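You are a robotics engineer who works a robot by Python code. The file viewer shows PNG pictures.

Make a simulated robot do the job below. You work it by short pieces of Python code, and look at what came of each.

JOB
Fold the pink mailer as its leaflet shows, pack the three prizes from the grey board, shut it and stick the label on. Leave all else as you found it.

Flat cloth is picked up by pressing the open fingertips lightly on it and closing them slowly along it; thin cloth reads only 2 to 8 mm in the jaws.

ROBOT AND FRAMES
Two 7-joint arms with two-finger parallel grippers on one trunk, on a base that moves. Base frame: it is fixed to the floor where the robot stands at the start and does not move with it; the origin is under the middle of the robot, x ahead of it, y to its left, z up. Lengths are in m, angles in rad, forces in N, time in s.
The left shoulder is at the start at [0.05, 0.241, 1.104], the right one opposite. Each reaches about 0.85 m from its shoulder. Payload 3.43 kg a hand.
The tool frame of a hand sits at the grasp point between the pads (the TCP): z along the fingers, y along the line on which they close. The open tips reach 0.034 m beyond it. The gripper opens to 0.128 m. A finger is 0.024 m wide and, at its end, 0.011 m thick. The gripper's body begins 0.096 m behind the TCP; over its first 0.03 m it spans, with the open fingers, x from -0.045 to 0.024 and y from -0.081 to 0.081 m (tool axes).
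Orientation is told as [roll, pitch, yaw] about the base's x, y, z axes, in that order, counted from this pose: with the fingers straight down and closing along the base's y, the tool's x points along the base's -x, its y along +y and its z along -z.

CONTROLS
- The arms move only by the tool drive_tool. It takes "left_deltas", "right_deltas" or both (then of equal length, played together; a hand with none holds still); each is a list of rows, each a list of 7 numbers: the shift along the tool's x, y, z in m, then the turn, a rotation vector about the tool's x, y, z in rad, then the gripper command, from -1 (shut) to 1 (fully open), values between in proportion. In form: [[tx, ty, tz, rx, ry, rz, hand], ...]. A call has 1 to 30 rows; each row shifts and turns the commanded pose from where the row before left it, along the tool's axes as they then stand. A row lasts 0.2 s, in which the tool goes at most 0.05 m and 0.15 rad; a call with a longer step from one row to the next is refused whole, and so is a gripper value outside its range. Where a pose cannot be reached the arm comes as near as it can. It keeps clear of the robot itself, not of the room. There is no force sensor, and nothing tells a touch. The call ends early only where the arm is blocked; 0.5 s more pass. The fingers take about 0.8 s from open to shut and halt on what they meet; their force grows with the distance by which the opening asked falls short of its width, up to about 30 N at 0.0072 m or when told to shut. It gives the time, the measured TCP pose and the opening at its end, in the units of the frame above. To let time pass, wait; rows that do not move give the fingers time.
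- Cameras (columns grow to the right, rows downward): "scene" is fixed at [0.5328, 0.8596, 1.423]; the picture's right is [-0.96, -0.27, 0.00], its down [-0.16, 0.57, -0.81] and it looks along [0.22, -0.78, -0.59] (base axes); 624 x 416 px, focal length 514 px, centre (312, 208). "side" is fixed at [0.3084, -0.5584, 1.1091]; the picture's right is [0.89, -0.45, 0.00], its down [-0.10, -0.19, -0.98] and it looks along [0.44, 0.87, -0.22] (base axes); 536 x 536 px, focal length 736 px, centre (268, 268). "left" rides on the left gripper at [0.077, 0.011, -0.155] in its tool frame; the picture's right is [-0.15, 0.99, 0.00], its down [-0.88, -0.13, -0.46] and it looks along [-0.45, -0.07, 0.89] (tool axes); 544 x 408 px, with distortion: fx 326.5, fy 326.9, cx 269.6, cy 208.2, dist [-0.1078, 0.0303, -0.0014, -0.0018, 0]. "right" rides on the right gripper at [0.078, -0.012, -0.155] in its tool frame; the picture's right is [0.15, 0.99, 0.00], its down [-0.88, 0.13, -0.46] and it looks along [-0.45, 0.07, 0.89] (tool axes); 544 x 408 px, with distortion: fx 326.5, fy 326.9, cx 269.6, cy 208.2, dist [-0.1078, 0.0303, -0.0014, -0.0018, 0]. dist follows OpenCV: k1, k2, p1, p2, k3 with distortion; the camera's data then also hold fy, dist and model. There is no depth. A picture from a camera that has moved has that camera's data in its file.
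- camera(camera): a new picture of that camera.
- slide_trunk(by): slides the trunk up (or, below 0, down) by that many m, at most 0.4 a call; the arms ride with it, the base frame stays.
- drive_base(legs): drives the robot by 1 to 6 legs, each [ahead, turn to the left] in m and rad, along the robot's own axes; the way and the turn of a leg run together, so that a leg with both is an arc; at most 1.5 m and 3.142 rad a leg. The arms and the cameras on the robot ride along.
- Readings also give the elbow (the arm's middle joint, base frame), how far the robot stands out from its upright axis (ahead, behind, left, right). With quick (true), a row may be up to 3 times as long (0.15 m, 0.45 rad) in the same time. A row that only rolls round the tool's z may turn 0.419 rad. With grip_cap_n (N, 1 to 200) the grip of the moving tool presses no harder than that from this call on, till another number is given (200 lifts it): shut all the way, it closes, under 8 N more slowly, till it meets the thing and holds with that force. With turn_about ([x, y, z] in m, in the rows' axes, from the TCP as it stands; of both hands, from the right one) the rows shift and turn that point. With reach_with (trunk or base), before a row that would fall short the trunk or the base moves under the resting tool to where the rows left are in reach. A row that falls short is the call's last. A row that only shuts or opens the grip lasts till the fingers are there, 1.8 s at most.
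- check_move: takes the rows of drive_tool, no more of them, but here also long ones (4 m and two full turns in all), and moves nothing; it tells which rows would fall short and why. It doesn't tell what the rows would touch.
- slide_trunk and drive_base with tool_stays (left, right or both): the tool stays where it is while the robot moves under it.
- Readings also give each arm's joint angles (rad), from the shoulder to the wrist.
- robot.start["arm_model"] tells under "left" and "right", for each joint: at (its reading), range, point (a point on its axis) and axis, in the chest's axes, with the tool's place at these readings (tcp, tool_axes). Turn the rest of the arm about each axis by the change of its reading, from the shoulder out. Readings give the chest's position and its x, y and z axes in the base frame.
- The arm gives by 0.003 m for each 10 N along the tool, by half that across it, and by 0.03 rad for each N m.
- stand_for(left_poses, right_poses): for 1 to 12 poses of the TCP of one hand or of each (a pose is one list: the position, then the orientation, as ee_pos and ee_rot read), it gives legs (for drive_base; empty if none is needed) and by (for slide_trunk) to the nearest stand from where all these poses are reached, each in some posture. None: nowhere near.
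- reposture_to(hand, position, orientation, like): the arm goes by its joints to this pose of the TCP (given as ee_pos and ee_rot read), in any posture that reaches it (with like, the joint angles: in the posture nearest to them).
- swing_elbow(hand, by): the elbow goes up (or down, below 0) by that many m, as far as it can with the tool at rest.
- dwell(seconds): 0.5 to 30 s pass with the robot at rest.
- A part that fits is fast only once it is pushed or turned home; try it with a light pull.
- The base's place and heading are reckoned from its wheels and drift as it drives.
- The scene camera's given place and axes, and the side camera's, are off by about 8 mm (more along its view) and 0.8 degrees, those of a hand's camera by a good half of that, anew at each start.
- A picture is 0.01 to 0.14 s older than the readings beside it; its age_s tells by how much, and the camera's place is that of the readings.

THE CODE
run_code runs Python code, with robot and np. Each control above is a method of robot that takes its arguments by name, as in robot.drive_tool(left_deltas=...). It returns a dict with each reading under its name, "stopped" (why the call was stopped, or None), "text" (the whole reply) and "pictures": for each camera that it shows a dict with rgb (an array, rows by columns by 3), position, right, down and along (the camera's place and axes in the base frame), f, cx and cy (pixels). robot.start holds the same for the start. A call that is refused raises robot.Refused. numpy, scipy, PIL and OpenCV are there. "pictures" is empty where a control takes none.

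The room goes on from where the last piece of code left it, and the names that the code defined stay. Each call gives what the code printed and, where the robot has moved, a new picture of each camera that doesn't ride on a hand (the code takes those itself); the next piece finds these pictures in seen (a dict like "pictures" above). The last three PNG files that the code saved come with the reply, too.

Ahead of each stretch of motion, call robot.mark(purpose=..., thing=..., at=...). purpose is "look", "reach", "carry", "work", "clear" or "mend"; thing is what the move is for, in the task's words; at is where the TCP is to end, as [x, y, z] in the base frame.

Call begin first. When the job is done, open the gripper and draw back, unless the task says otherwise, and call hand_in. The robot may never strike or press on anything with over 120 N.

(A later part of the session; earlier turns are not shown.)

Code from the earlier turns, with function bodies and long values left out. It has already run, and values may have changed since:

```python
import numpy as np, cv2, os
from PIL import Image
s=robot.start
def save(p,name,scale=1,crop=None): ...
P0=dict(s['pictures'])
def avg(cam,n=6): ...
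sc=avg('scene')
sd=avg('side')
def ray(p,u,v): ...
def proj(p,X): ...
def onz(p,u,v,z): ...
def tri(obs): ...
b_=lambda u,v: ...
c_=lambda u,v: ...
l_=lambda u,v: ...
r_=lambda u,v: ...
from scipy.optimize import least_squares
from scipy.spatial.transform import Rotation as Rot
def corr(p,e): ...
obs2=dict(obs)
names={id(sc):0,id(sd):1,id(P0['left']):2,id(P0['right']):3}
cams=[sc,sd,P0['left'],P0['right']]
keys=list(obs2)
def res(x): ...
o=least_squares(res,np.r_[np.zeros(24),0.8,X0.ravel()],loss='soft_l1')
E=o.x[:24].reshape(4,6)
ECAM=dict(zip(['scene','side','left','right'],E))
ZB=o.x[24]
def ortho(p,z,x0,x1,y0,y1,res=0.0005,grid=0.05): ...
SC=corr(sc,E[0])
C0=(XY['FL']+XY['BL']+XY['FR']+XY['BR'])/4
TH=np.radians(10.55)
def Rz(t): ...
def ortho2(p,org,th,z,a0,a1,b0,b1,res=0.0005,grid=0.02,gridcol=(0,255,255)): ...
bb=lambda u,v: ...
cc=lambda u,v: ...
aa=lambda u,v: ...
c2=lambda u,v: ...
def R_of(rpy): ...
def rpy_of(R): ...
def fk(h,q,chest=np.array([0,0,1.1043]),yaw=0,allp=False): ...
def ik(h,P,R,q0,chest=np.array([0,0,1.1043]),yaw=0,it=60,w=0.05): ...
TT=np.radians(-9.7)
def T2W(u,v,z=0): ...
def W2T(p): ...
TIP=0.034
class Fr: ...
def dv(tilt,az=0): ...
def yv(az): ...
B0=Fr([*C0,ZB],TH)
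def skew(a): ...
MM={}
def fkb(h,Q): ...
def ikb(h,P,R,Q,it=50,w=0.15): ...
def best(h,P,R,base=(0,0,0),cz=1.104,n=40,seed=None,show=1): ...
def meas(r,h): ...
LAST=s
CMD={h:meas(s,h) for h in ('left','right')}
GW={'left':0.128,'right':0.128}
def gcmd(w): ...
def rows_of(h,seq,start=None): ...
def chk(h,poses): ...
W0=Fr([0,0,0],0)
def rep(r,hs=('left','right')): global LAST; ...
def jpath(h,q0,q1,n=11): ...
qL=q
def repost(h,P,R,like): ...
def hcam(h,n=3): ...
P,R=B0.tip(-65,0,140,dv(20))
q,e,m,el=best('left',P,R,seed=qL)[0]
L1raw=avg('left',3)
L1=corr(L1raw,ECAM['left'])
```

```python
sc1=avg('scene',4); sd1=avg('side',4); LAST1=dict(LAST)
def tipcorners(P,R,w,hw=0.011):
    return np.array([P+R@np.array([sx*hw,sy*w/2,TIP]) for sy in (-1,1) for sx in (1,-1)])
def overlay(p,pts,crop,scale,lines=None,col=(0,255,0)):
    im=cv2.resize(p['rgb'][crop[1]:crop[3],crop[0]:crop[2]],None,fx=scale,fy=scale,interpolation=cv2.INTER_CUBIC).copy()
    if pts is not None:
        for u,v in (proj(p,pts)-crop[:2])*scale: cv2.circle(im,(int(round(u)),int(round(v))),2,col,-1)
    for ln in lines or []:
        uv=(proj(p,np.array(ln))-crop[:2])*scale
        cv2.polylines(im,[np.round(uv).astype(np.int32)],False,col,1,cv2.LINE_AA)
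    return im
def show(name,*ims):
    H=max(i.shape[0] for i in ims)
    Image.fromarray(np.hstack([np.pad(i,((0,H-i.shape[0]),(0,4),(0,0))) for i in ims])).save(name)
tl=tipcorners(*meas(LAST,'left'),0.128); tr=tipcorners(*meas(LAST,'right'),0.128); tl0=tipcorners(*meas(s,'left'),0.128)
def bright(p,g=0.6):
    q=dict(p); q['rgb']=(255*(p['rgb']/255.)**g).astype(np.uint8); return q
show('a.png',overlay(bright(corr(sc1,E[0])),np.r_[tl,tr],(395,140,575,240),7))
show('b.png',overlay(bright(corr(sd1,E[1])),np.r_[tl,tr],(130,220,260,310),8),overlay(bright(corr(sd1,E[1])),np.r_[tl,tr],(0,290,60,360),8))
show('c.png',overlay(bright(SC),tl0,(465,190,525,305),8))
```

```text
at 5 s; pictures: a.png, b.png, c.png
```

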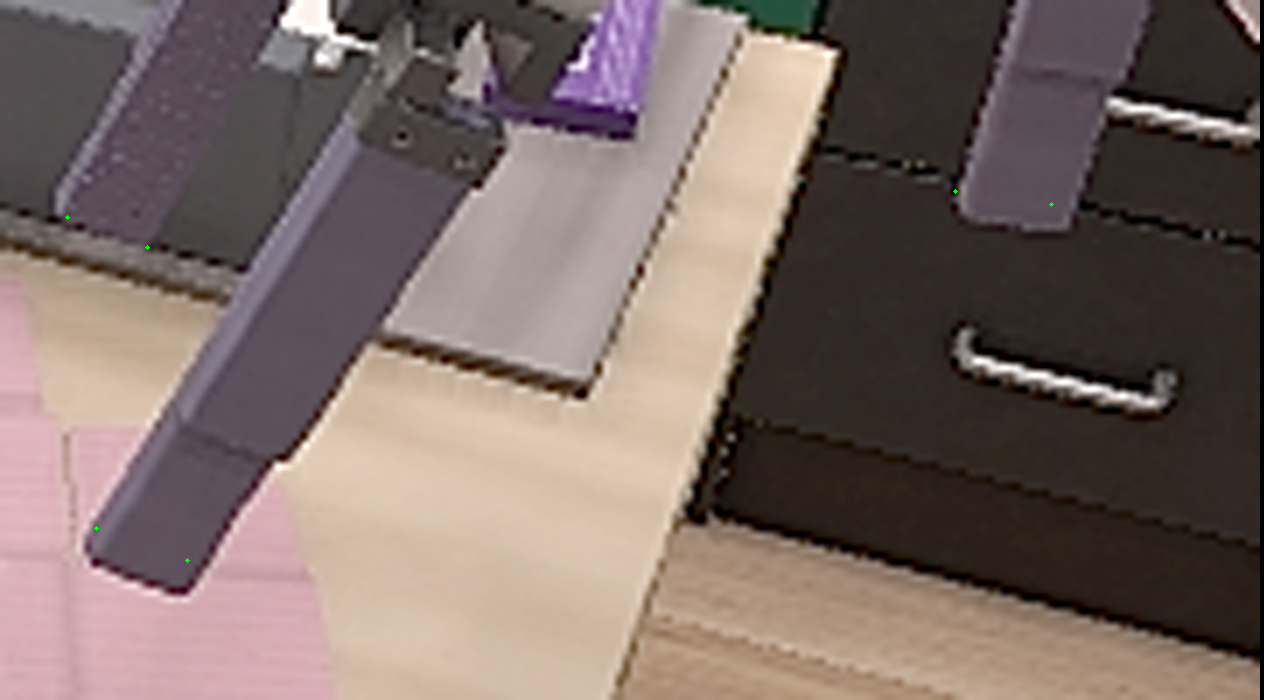

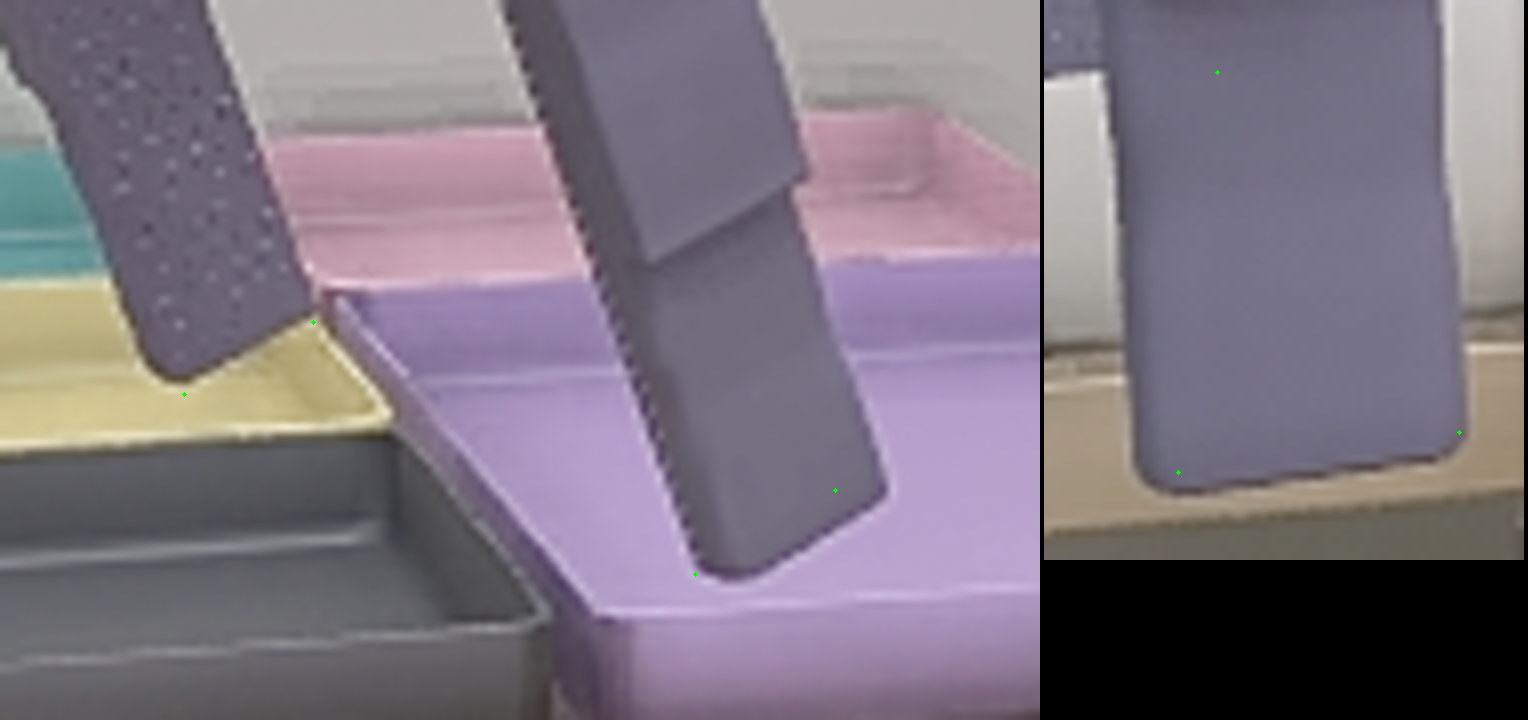

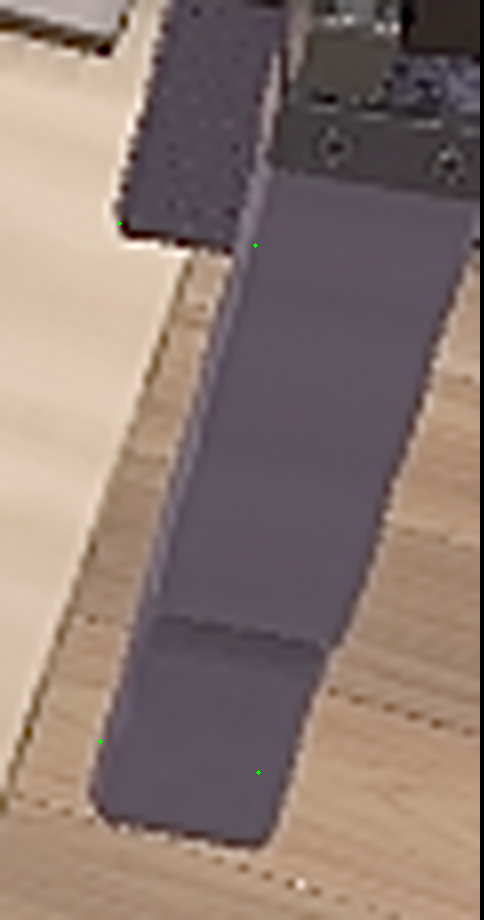

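```python
n_=lambda u,v:(L1raw,u/2,v/2)
for k,uv in dict(FL=(776,110),FR=(296,181),BL=(746,352),BR=(388,398),Lin_f=(1074,90),Lin_b=(984,312),Rin_f=(36,243),slotLF_f=(761,154),slotLF_b=(756,210),slotLB_f=(747,285),slotLB_b=(743,326),slotRF_f=(321,219),slotRF_b=(339,268),slotRB_f=(369,336),slotRB_b=(382,374),earFRtip=(110,100),earFR2=(146,60),frontR=(237,32),tuckR=(430,464)).items():
    obs2[k]=obs2[k]+[n_(*uv)]
names[id(L1raw)]=2
def res2(x):
    E=x[:24].reshape(4,6); z=x[24]; hw=x[25]; e1=x[26:32]; XY=x[32:].reshape(-1,2)
    C={id(c):corr(c,e) for c,e in zip(cams,E)}; C[id(L1raw)]=corr(L1raw,E[2]+e1)
    r=[]
    for k,xy in zip(keys,XY):
        for p,u,v in obs2[k]: r+=list((proj(C[id(p)],[*xy,z])[0]-[u,v])/0.6)
    for i in range(4):
        sp,sr=(0.005,0.008) if i<2 else (0.003,0.005)
        r+=list(E[i,:3]/sp)+list(E[i,3:]/sr)
    r+=list(e1[:3]/0.0007)+list(e1[3:]/0.002)
    t=tipcorners(*meas(s,'left'),0.128,hw)
    r+=list(((proj(C[id(P0['left'])],t)-np.array([(172.8,180.4),(182.4,212),(382.2,153.4),(382,186.4)]))/1.2).ravel())
    r+=list(((proj(C[id(sc)],t[1])-np.array([465+122/8,190+232/8]))/1.0).ravel())
    t=tipcorners(*meas(s,'right'),0.128,hw)
    r+=list(((proj(C[id(P0['right'])],t)-np.array([(321,293),(321,363),(757,353),(738,418)])/2)/1.2).ravel())
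    t=tipcorners(*meas(LAST1,'left'),0.128,hw)
    r+=list(((proj(C[id(sd)],t[2:])-(np.array([(181,385),(316,311)])/8+(130,220)))/1.0).ravel())
    r+=list(((proj(C[id(sc)],t[1])-np.array([395+67/7,140+213/7]))/1.0).ravel())
    return np.array(r)
o2=least_squares(res2,np.r_[o.x[:25],0.011,np.zeros(6),o.x[25:]],loss='soft_l1')
E=o2.x[:24].reshape(4,6); print(E,o2.x[24:32],np.sqrt(np.mean(o2.fun**2))); print(o2.fun[-24:])
cov=np.linalg.inv(o2.jac.T@o2.jac); print('sd z',np.sqrt(cov[24,24]))
XY=dict(zip(keys,o2.x[32:].reshape(-1,2)))
C0=(XY['FL']+XY['BL']+XY['FR']+XY['BR'])/4
vb=(XY['FL']+XY['BL']-XY['FR']-XY['BR']); va=(XY['BL']+XY['BR']-XY['FL']-XY['FR'])
print(C0,np.degrees(np.arctan2(-vb[0],vb[1])),np.degrees(np.arctan2(va[1],va[0])),np.linalg.norm(va)/2,np.linalg.norm(vb)/2)
ECAM=dict(zip(['scene','side','left','right'],E)); ZB=o2.x[24]
B0=Fr([*C0,ZB],TH)
for k in keys: print(k,np.round(B0.inv([*XY[k],ZB])[:2],1),end='; ')
SC=corr(sc,E[0]); SD=corr(sd,E[1]); LC=corr(P0['left'],E[2]); RC=corr(P0['right'],E[3])
print('\nedge',[W2T(onz(LC,u/2,v/2,ZB-.002))[:2] for u,v in [(0,262),(250,263),(600,272),(755,281)]],[W2T(onz(SC,150+u/4,150+v/4,ZB-.002))[:2] for u,v in [(1320,385),(1225,675),(1112,1000)]])
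print('board',[W2T(onz(SC,290+u/5,90+v/5,ZB-.002)) for u,v in [(37,298),(940,534)]],W2T([*C0,0]))
```

```text
[[ 0.0029 -0.0012  0.0139 -0.0039 -0.0091 -0.0101]
 [-0.0022 -0.0025  0.0033 -0.0016 -0.0076 -0.0003]
 [-0.0048 -0.0011  0.0028 -0.0001  0.0007 -0.0036]
 [-0.      0.0006  0.0124  0.0008 -0.0002  0.0049]] [ 0.8008  0.011  -0.0004  0.      0.0001  0.0001 -0.0002 -0.0018] 0.7591481211993787
[ 0.4511  0.5532  0.1119  0.0628 -0.5349 -0.5788 -0.5028 -0.2315  0.0265 -0.1522  0.175  -0.1757  0.1727  0.1721  0.0601 -0.0162 -0.3929 -0.0082
  0.3497 -0.43   -0.2946 -0.1777 -0.5001  0.4535]
sd z 0.0008501943576783608
[0.6307 0.1575] 10.872972831490683 10.5245200876138 0.14644298780634976 0.2222476164089928
FL [-73.8 111.3]; BL [ 72.6 110.9]; FR [ -72.6 -111.2]; BR [  73.9 -111. ]; Lin_f [-67.6 254.7]; Lin_b [ 63.4 256.6]; Rin_f [ -65.4 -255. ]; notchR [-141.   -12.3]; earFRtip [-122.9 -176.7]; slotLF_f [-53.3 106.4]; slotLF_b [-23.7 106.5]; slotLB_f [ 22.2 106.7]; slotLB_b [ 52.2 106.6]; slotRF_f [ -51.8 -106.3]; slotRF_b [ -22.9 -107.3]; slotRB_f [  23.5 -105.9]; slotRB_b [  52.6 -107. ]; lidR [ 252.4 -160.1]; tuckR [ 143.3 -102.4]; earFL [-123.7  176.9]; earFL2 [-136.3  152.3]; earFR2 [-135.6 -151.8]; frontR [-139.2 -110.2]; 
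edge [array([0.4175, 0.0578]), array([0.4171, 0.2224]), array([0.418 , 0.4348]), array([0.4198, 0.5303])] [array([0.4185, 0.1442]), array([0.4168, 0.3367]), array([0.4173, 0.4953])]
board [array([ 0.8814, -0.0208,  0.7988]), array([ 0.4541, -0.0138,  0.7988])] [0.5952 0.2615 0.    ]
at 5 s; pictures: none, as the robot has not moved
```

```python
def lerp(A,B,t):
    Pa,Ra=A[:2]; Pb,Rb=B[:2]
    R=Ra@Rot.from_rotvec(t*Rot.from_matrix(Ra.T@Rb).as_rotvec()).as_matrix()
    ta=Pa+TIP*Ra[:,2]; tb=Pb+TIP*Rb[:,2]
    return (ta+(tb-ta)*t-TIP*R[:,2],R)
class Path:
    def __init__(s,h): s.h=h; s.seq=[]; s.cur=(*CMD[h],GW[h])
    def to(s,pose,w=None,step=0.04,n=None,rot=0.13,ease=False):
        w=s.cur[2] if w is None else w
        d=max(np.linalg.norm(pose[0]-s.cur[0]),np.linalg.norm(pose[0]+TIP*pose[1][:,2]-s.cur[0]-TIP*s.cur[1][:,2])); a=Rot.from_matrix(s.cur[1].T@pose[1]).magnitude()
        n=n or max(1,int(np.ceil(max(d/step,a/rot)-1e-6))); A=s.cur
        for i in range(1,n+1):
            t=i/n
            s.seq.append((*lerp(A,pose,t),A[2]+(w-A[2])*t))
        s.cur=s.seq[-1]; return s
    def thru(s,poses,ws=None,step=0.04,rot=0.13,n=None,cut=2):
        "rounded path through via poses, evenly paced"
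        K=[s.cur]+[(p[0],p[1],(ws[i] if ws and ws[i] is not None else None)) for i,p in enumerate(poses)]
        for i in range(1,len(K)):
            if K[i][2] is None: K[i]=(K[i][0],K[i][1],K[i-1][2])
        mix=lambda A,B,t:(*lerp(A,B,t),A[2]+(B[2]-A[2])*t)
        for _ in range(cut):
            N=[K[0]]
            for i in range(1,len(K)-1): N+=[mix(K[i],K[i-1],0.25),mix(K[i],K[i+1],0.25)]
            K=N+[K[-1]]
        c=[0]
        for A,B in zip(K,K[1:]):
            d=max(np.linalg.norm(A[0]-B[0]),np.linalg.norm(A[0]+TIP*A[1][:,2]-B[0]-TIP*B[1][:,2]))
            c.append(c[-1]+max(d/step,Rot.from_matrix(A[1].T@B[1]).magnitude()/rot,1e-6))
        n=n or max(1,int(np.ceil(c[-1])))
        for x in np.linspace(0,c[-1],n+1)[1:]:
            i=min(np.searchsorted(c,x-1e-9)-1,len(K)-2); s.seq.append(mix(K[i],K[i+1],(x-c[i])/(c[i+1]-c[i])))
        s.cur=s.seq[-1]; return s
    def wait(s,n=1,w=None):
        if w is not None: s.cur=(s.cur[0],s.cur[1],w)
        s.seq+=[s.cur]*n; return s
    def until(s,n): return s.wait(max(0,n-len(s.seq)))
    def __len__(s): return len(s.seq)
def simq(p,verbose=True):
    h=p.h; q=np.array(LAST[h+'_joint angles']); c=np.array(LAST['chest position']); W=np.array(LAST['chest axes']).T; worst=9; we=0
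    for P,R,w in p.seq:
        Q,e,m,el=ikb(h,W.T@(P-c),W.T@R,[q],it=16,w=0.05); q=Q[0]; worst=min(worst,m[0]); we=max(we,e[0])
    if verbose: print(h,len(p),'rows; model: worst margin %.2f err %.4f'%(worst,we),'end q',np.round(q,2))
    return q
def check(*ps):
    n=max(len(p) for p in ps)
    for p in ps: simq(p)
    kw={}
    for p in ps:
        seq=p.seq+[p.cur]*(n-len(p))
        if n>30: seq=[seq[int(i)] for i in np.round(np.linspace(0,n-1,30))]
        kw[p.h+'_deltas']=rows_of(p.h,seq)
    print(robot.check_move(**kw)['text'])
def go(*ps,**opt):
    n=max(len(p) for p in ps)
    for p in ps: p.until(n)
    k=int(np.ceil(n/30)); edges=np.round(np.linspace(0,n,k+1)).astype(int)
    for i0,i1 in zip(edges,edges[1:]):
        r=robot.drive_tool(**{p.h+'_deltas':rows_of(p.h,p.seq[i0:i1]) for p in ps},**opt)
        for p in ps: CMD[p.h]=p.seq[i1-1][:2]; GW[p.h]=p.seq[i1-1][2]
        if r.get('stopped'): print(r['text']); break
    rep(r); return r
Image.fromarray(ortho2(corr(L1raw,E[2]),C0,TH,ZB,-0.16,0.38,-0.3,0.3,0.0005)).save('a.png')
p=Path('left').to(B0.tip(-52,0,16,dv(20)),step=0.035).to(B0.tip(-52,0,1.5,dv(20)),step=0.006).wait(1)
check(p); r=go(p); print(r['text'])
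```

```text
left 8 rows; model: worst margin 0.52 err 0.0000 end q [ 1.53  0.54 -1.67  1.6   1.2  -1.35  1.31]
every row is in reach
left t 6.6 err mm [-0.6 -1.1  3.9] rot [ 0.002 -0.004  0.002] open 0.1281 q [ 1.56  0.53 -1.71  1.59  1.22 -1.33  1.32]
right t 6.6 err mm [-1.5 -0.8  0.6] rot [ 0.    -0.002  0.   ] open 0.1282 q [ 1.6   0.26 -1.2   1.81 -1.45  1.93 -1.56]
chest [-0.0014, 0.0008, 1.1076]
time_s: 6.6
left_ee_pos: [0.5676, 0.1448, 0.8381]
left_ee_rot: [0.001, -0.353, 0.186]
left_opening: 0.1281
left_joint angles: [1.564, 0.529, -1.71, 1.593, 1.218, -1.328, 1.318]
left_elbow: [0.3292, 0.381, 1.104]
right_ee_pos: [0.3708, -0.0225, 0.9956]
right_ee_rot: [0.0, -0.004, 0.0]
right_opening: 0.1282
right_joint angles: [1.6, 0.258, -1.199, 1.81, -1.449, 1.932, -1.562]
right_elbow: [0.3554, -0.3024, 1.1264]
left joints allow a turn about the tool's z of: [4.363, -1.745]
trunk travel left (down, up): [-0.275, 0.126]
robot x, y, heading: [0.0033, -0.0009, 0.004]
stands out: [0.604, 0.28, 0.445, 0.362]
chest position: [-0.0014, 0.0008, 1.1076]
chest axes: [[1.0, 0.0002, 0.0012], [-0.0002, 1.0, 0.0], [-0.0012, 0.0, 1.0]]
at 7 s; pictures: scene, side, a.png
```

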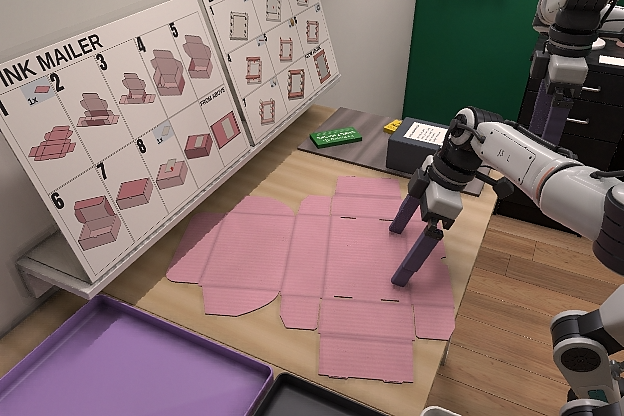

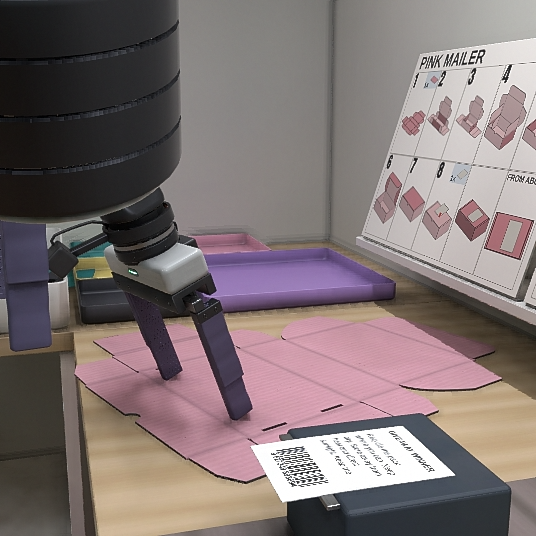

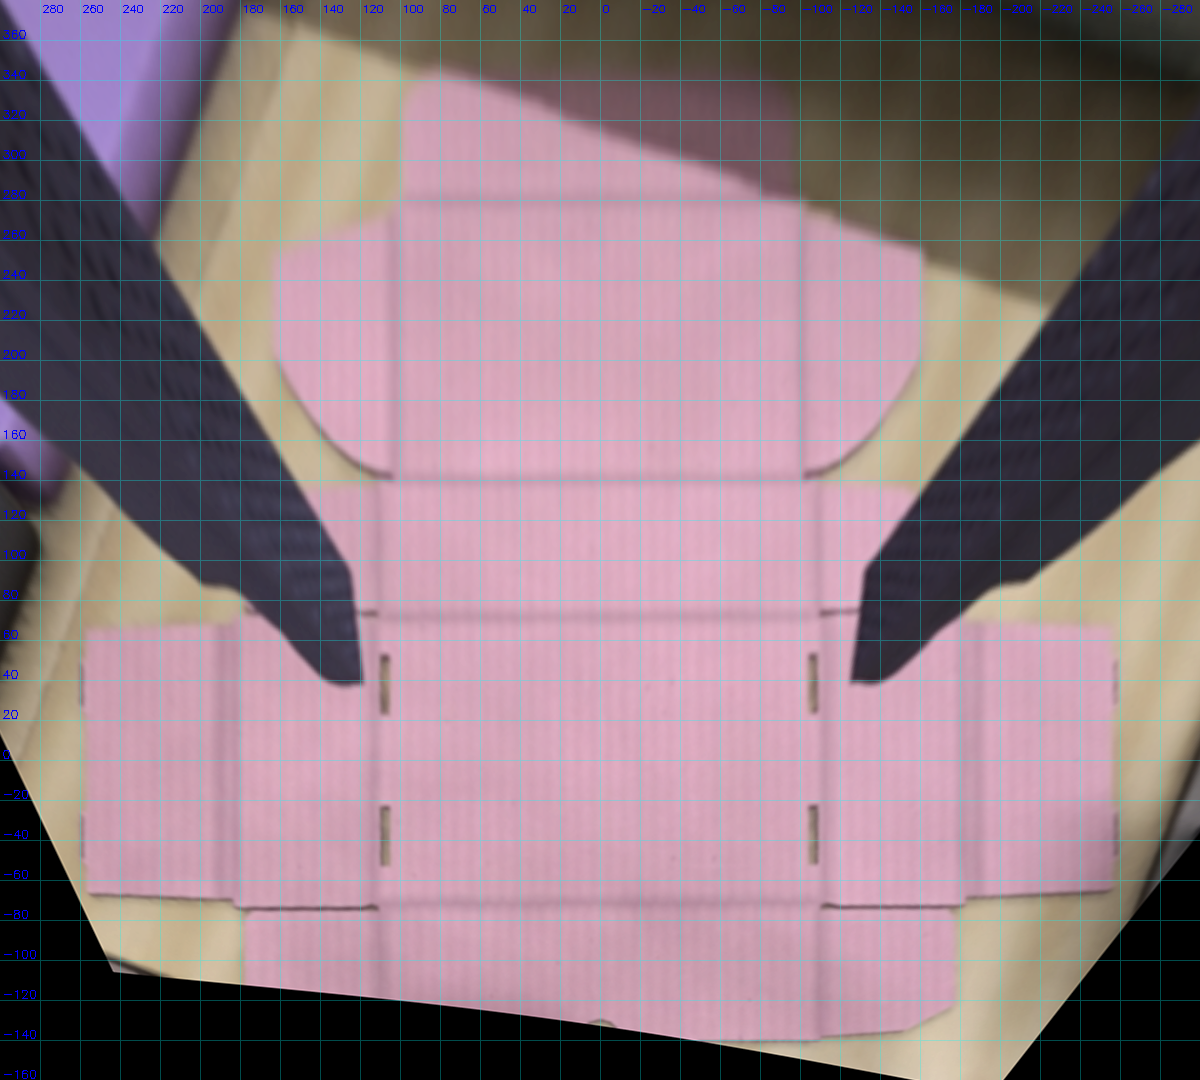

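```python
ZB=0.8022; B0=Fr([*C0,ZB],TH); B1=Fr(T2W(0.4535,0.263,ZB),TT)
c0=W2T([*C0,ZB])
p=Path('left'); N=14
sm=lambda t:(lambda x:x*x*(3-2*x))(np.clip(t,0,1))
for i in range(1,N+1):
    t=i/N; f=Fr(T2W(*(c0+(np.array([0.4535,0.263,ZB])-c0)*sm(t))),TH+(TT-TH)*sm(t/0.75))
    p.to(f.tip(-52,0,1.0,dv(20)),n=1)
check(p)
robot.mark(purpose='carry',thing='pink mailer',at=p.cur[0].tolist())
r=go(p)
def look(n=2):
    global SC,SD
    SC=corr(avg('scene',n),ECAM['scene']); SD=corr(avg('side',n),ECAM['side'])
look(); LC=hcam('left')
Image.fromarray(ortho2(SC,B1.c,TT,ZB,-0.16,0.38,-0.3,0.3,0.0006)).save('a.png')
Image.fromarray(ortho2(LC,B1.c,TT,ZB,-0.16,0.38,-0.3,0.3,0.0006)).save('b.png')
```

```text
left 14 rows; model: worst margin 0.29 err 0.0000 end q [ 1.44  0.97 -1.61  2.22  1.1  -1.34  1.14]
every row is in reach
left t 9.7 err mm [ 3.2 -1.5  2.3] rot [ 0.002 -0.006 -0.002] open 0.128 q [ 1.58  0.96 -1.75  2.22  1.14 -1.28  1.17]
right t 9.7 err mm [-0.7 -1.8  0.2] rot [0. 0. 0.] open 0.1282 q [ 1.6   0.26 -1.2   1.81 -1.44  1.94 -1.56]
chest [0.0009, 0.0002, 1.104]
at 10 s; pictures: scene, side, a.png, b.png
```

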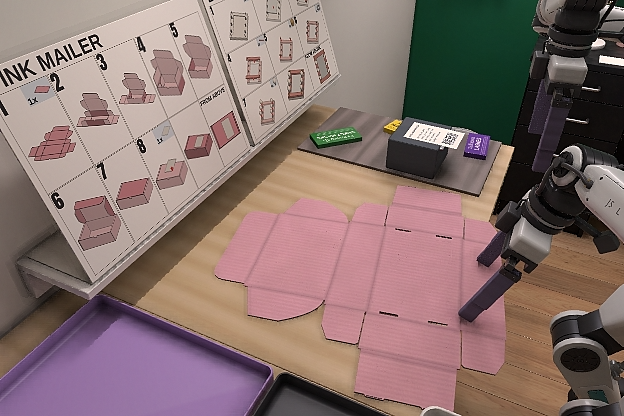

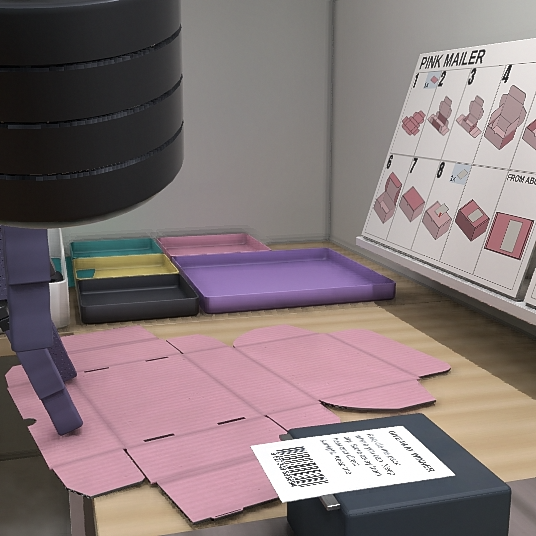

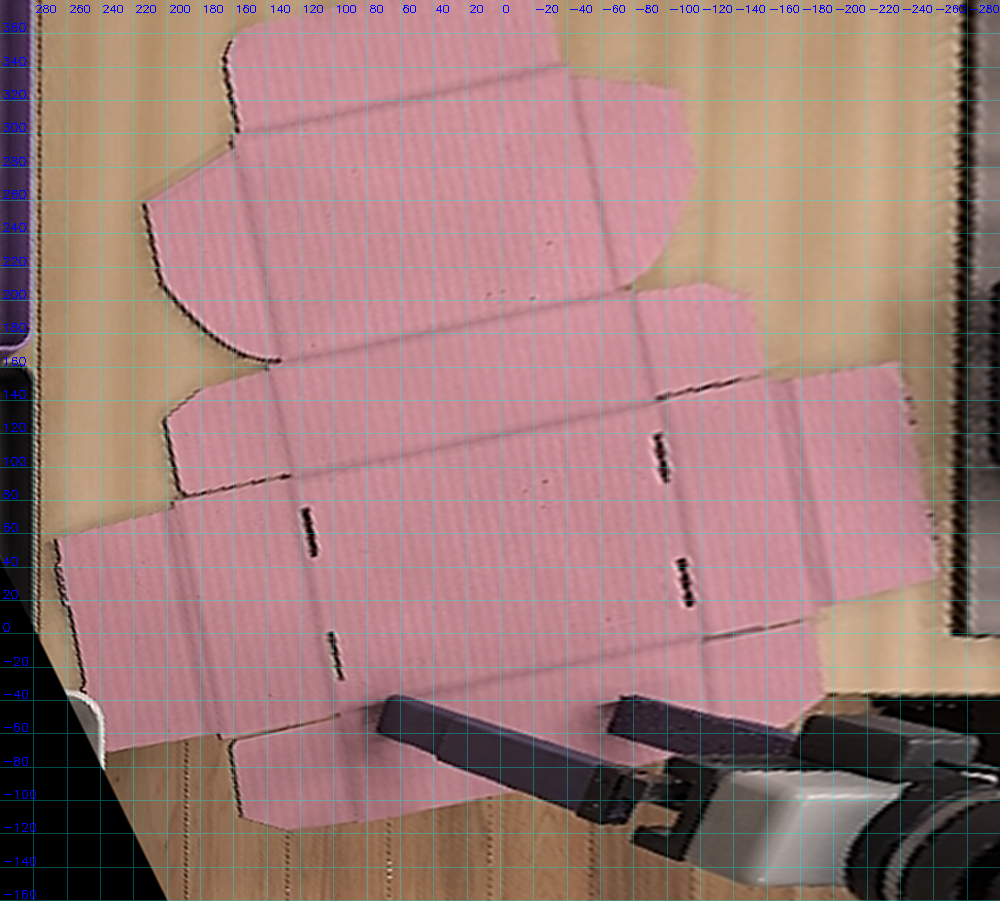

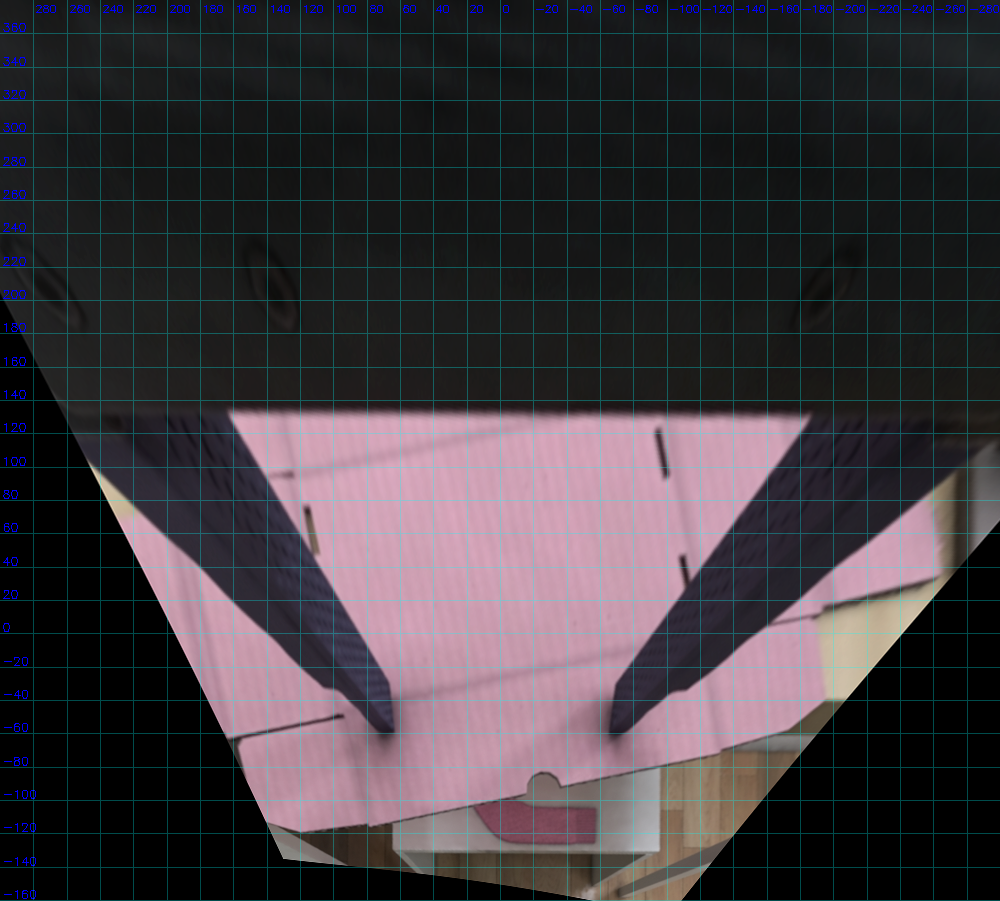

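```python
save(SC,'a.png',4,(200,170,520,416)); save(SD,'b.png',3,(0,310,480,536)); save(LC,'c.png',2)
```

```text
at 10 s; pictures: a.png, b.png, c.png
```

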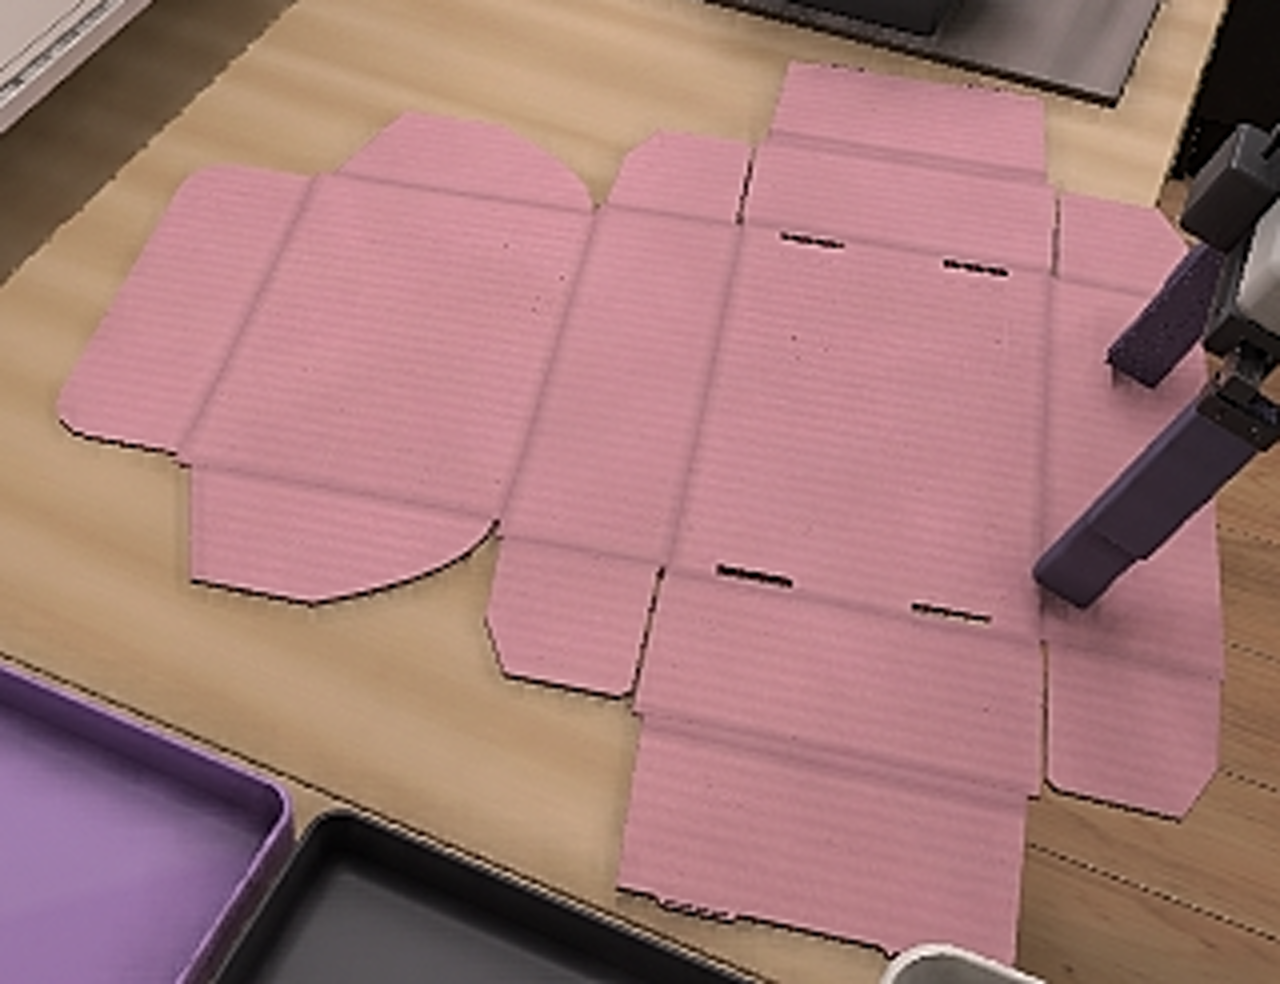

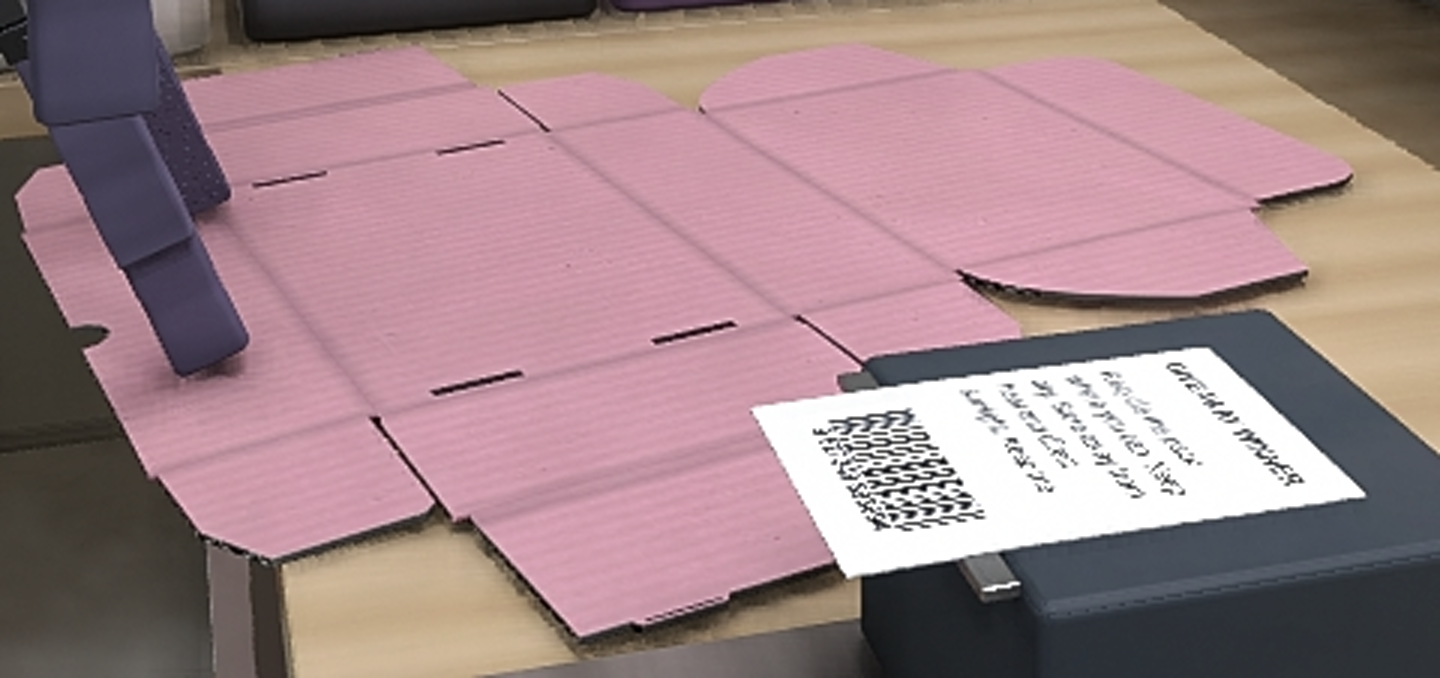

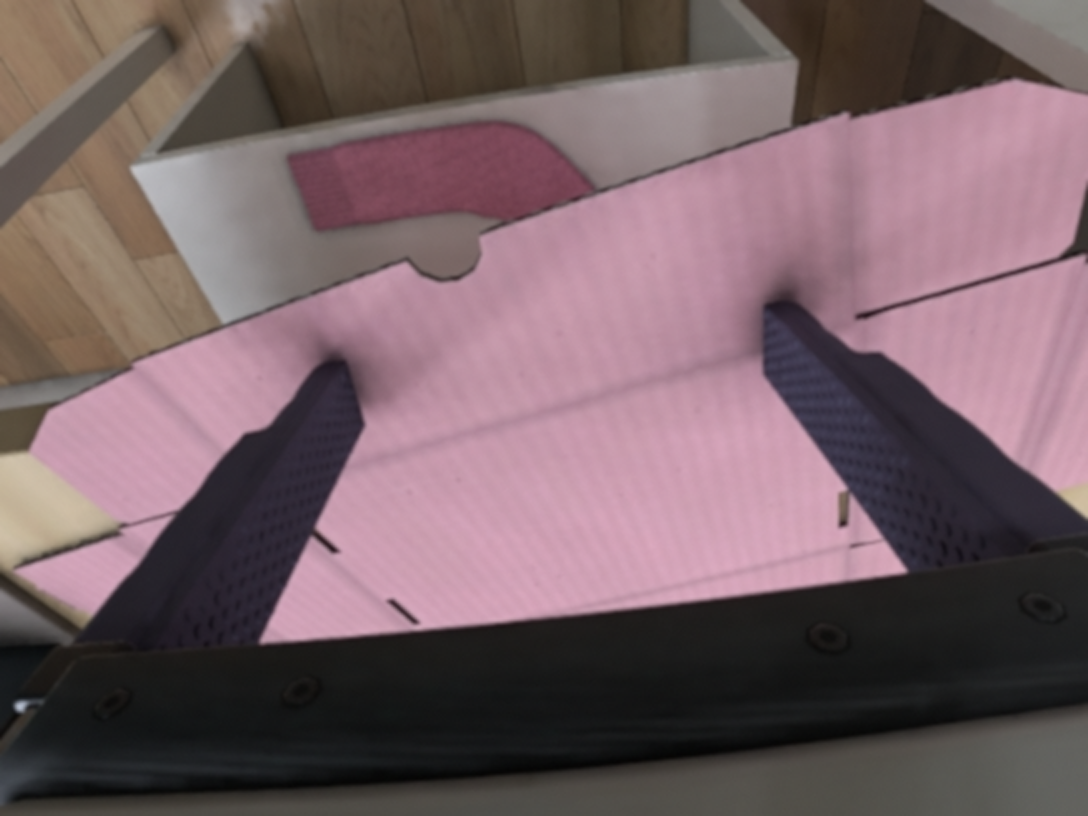

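```python
a_=lambda u,v:(SC,200+u/4,170+v/4); b_=lambda u,v:(SD,u/3,310+v/3); l_=lambda u,v:(LC,u/2,v/2)
for k,ob in dict(FR=[a_(1055,276),b_(374,416)],BR=[a_(740,222),b_(797,317)],BL=[a_(662,568),b_(550,131),l_(850,547)],FL=[a_(1044,641),l_(857,316)],lidR=[a_(597,208),b_(958,271)],lidL=[a_(498,521),b_(701,110)],
  flapR=[a_(406,112),b_(1307,271)],tuckRroot=[a_(315,177),b_(1254,204)],wingR=[a_(1043,99),b_(582,636),l_(15,570)],earR=[a_(1158,208),b_(272,557),l_(30,450)],wingLb=[a_(617,887),b_(420,46)],frontL=[a_(1222,680),b_(22,233),l_(848,113)],frontR=[b_(152,476),l_(133,361)]).items():
    X,e=tri(ob); print(k,np.round(B1.inv(X),1),np.round(np.array(e)*1000,1))
```

```text
FR [  -3.6 -121.9    0.1] [0.3 0.3]
BR [140.4 -93.1   2. ] [0.1 0.1]
BL [ 95.9 124.8  -0.5] [1.  0.3 0.9]
FL [-48.6  95.1  -1.4] [0.1 0.1]
lidR [205.9 -72.5   2.2] [0.1 0.1]
lidL [163.7 132.1   0. ] [0. 0.]
flapR [ 325.8 -104.9    0.7] [0.2 0.2]
tuckRroot [341.4 -36.9  -0.6] [0.6 0.6]
wingR [  33.8 -261.6    0.9] [0.1 0.1 0.2]
earR [ -38.  -196.4   -1.2] [1.  0.4 0.9]
wingLb [ 58.  265.7  -0.9] [1. 1.]
frontL [-113.4   81.    -5. ] [0.3 0.5 0.2]
frontR [ -69.2 -134.2   -3.8] [0.3 0.3]
at 10 s; pictures: none, as the robot has not moved
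```

```python
B2=Fr(B1.p(46,1.3,0),TT+np.radians(11.6))
A_F=-71.5; LW=69.
def pinch(F,b,I,t,w):
    "hand closing along a, pitched t; I=(a,z) of the inner pad's tip edge"
    tt=np.radians(t); d=np.array([np.sin(tt),0,-np.cos(tt)]); y=np.array([np.cos(tt),0,np.sin(tt)])
    c=np.array([I[0],b,I[1]])-y*w/2
    return F.tip(*c,d,y)
def onwall(r,th,off=1.1):
    th=np.radians(th); return (A_F-r*np.cos(th)+off*np.sin(th), -1.1+r*np.sin(th)+off*np.cos(th))
bG=40
p=Path('left')
mid=B2.tip(-112,22,42,dv(18),yv(-45))
p.thru([B1.tip(-56,2,28,dv(20),yv(-5)),mid,pinch(B2,bG,(-80,42),20,92),pinch(B2,bG,(-80,8),26,80),pinch(B2,bG,(-80,3),42,56)],ws=[0.128,0.11,0.092,0.080,0.056],step=0.03,rot=0.14)
for P,R,w in p.seq:
    print(np.round([B2.inv(x) for x in tipcorners(P,R,w)[[0,3]]]).ravel(),round(w,3))
check(p)
```

```text
[-129.  -36.   18.  -71.   78.   31.] 0.126
[-139.  -29.   23.  -69.   72.   42.] 0.122
[-147.  -21.   25.  -68.   65.   48.] 0.117
[-153.  -13.   25.  -67.   58.   52.] 0.113
[-158.   -3.   23.  -67.   53.   53.] 0.109
[-162.    7.   21.  -68.   47.   53.] 0.105
[-165.   18.   19.  -69.   42.   51.] 0.102
[-167.   28.   16.  -71.   38.   49.] 0.099
[-166.   38.   11.  -74.   34.   45.] 0.095
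[-164.   48.    3.  -78.   30.   36.] 0.09
[-152.   51.  -22.  -80.   29.   14.] 0.08
[-136.   51.  -32.  -80.   29.    6.] 0.068
[-122.   51.  -34.  -80.   29.    3.] 0.056
left 13 rows; model: worst margin 0.04 err 0.0000 end q [ 1.33  1.03 -1.87  2.48  0.34 -1.41  0.12]
every row is in reach
at 10 s; pictures: scene, side
```

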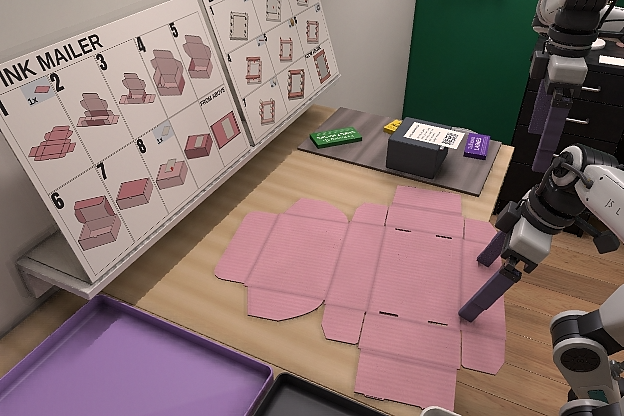

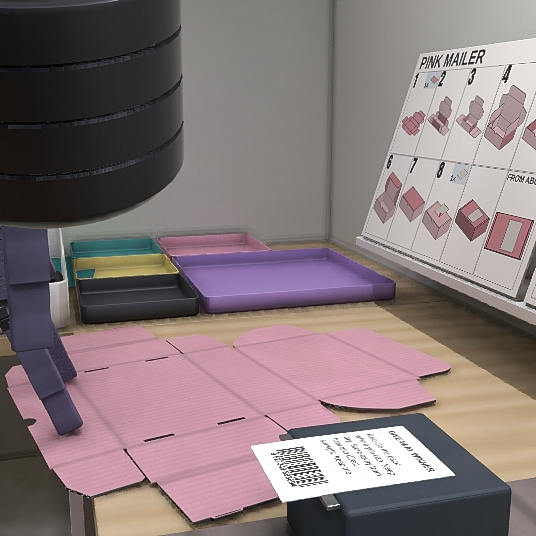

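```python
p=Path('left')
p.thru([B1.tip(-56,2,28,dv(20),yv(-5)),mid,pinch(B2,bG,(-80,42),20,92),pinch(B2,bG,(-80,8),26,80),pinch(B2,bG,(-80,3),40,56)],ws=[0.128,0.11,0.092,0.080,0.056],step=0.03,rot=0.14,n=13)
robot.mark(purpose='reach',thing='front wall of the mailer',at=p.cur[0].tolist())
r=go(p); look(); LC=hcam('left')
# articulated model of the blank for overlays (mm, box frame)
def rotm(ax,deg): return Rot.from_rotvec(np.array(ax,float)*np.radians(deg)).as_matrix()
def model(F,front=0,back=0,lid=0,tuck=0,eFL=0,eFR=0,eBL=0,eBR=0,oL=0,oR=0,sL=0,sR=0,iL=0,iR=0,fL=0,fR=0,pitch=0,roll=0,dz=0):
    def H(par,pt,ax,deg):
        R=rotm(ax,deg); pt=np.array([*pt,-1.1]); return (par[0]@R,par[0]@(pt-R@pt)+par[1])
    fl=(rotm((0,-1,0),pitch)@rotm((1,0,0),roll),np.array([0,0,dz])); out={}
    def add(n,T,pts): out[n]=np.array([F.p(*(T[0]@np.array([a,b,-1.1])+T[1])) for a,b in pts+[pts[0]]])
    add('floor',fl,[(-71.5,-112),(-71.5,112),(71.5,112),(71.5,-112)])
    Tf=H(fl,(-71.5,0),(0,1,0),front); add('front',Tf,[(-71.5,-110.5),(-71.5,110.5),(-140.5,110.5),(-140.5,-110.5)])
    Tb=H(fl,(71.5,0),(0,-1,0),back); add('back',Tb,[(71.5,-110.5),(71.5,110.5),(140.5,110.5),(140.5,-110.5)])
    Tl=H(Tb,(140.5,0),(0,-1,0),lid); add('lid',Tl,[(140.5,-102.5),(140.5,102.5),(280,102.5),(280,-102.5)])
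    add('tuck',H(Tl,(280,0),(0,-1,0),tuck),[(280,-99),(280,99),(330,99),(344,85),(344,-85),(330,-99)])
    for sg,n,eF,eB,o_,s_,i_,f_ in ((1,'L',eFL,eBL,oL,sL,iL,fL),(-1,'R',eFR,eBR,oR,sR,iR,fR)):
        ax=(sg,0,0); m=lambda pts,k=1:[(k*a,sg*b) for a,b in pts]
        ear=[(74,110.5),(74,177.5),(123,177.5),(136,153),(138.5,110.5)]
        add('eF'+n,H(Tf,(0,sg*110.5),ax,eF),m(ear,-1)); add('eB'+n,H(Tb,(0,sg*110.5),ax,eB),m(ear))
        To=H(fl,(0,sg*112.5),ax,o_); add('o'+n,To,m([(-72.5,112.5),(72.5,112.5),(72.5,182.5),(-72.5,182.5)]))
        Ts=H(To,(0,sg*183.5),ax,s_); Ti=H(Ts,(0,sg*189),ax,i_)
        add('i'+n,Ti,m([(-69.5,189),(69.5,189),(66,256.5),(-66,256.5)]))
        add('f'+n,H(Tl,(0,sg*102.5),ax,f_),m([(142,102.5),(146,118),(160,136),(202,163),(252,163),(274,102.5)]))
        for k in (1,-1): add('slot%s%d'%(n,k),fl,m([(23,107.3),(52.5,107.3)],k))
    return out
def views(M=None,pts=None,cs=(200,130,560,416),cd=(0,200,500,536),hand=None):
    ln=list(M.values()) if M else None
    show('a.png',overlay(SC,pts,cs,1300/(cs[2]-cs[0]) if (cs[2]-cs[0])>(cs[3]-cs[1]) else 1100/(cs[3]-cs[1]),ln))
    show('b.png',overlay(SD,pts,cd,1300/(cd[2]-cd[0]) if (cd[2]-cd[0])>(cd[3]-cd[1]) else 1100/(cd[3]-cd[1]),ln))
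    if hand is not None:
        hs=hand if isinstance(hand,list) else [hand]
        show('c.png',*[overlay(h,pts,(0,0,544,408),2 if len(hs)==1 else 1.6,dense(ln,h)) for h in hs])
def dense(ln,cam):
    if not ln: return None
    out=[]
    for l in ln:
        for A,B in zip(l,l[1:]):
            X=np.linspace(A,B,10); V=X-cam['position']; z=V@cam['along']; ok=(z>0.02)&(np.linalg.norm(V,axis=1)<1.7*z)
            if ok.sum()>1: out.append(X[ok])
    return out
views(model(B2),hand=LC)
```

```text
left t 12.7 err mm [ 0.8 -0.6 -0.2] rot [-0.003  0.    -0.   ] open 0.0559 q [ 1.55  0.99 -2.06  2.46  0.44 -1.34  0.2 ]
right t 12.7 err mm [-0.7 -1.5  0.1] rot [0. 0. 0.] open 0.1282 q [ 1.61  0.26 -1.2   1.8  -1.44  1.93 -1.56]
chest [0.0008, 0.0018, 1.1038]
at 13 s; pictures: scene, side, a.png, b.png, c.png
```

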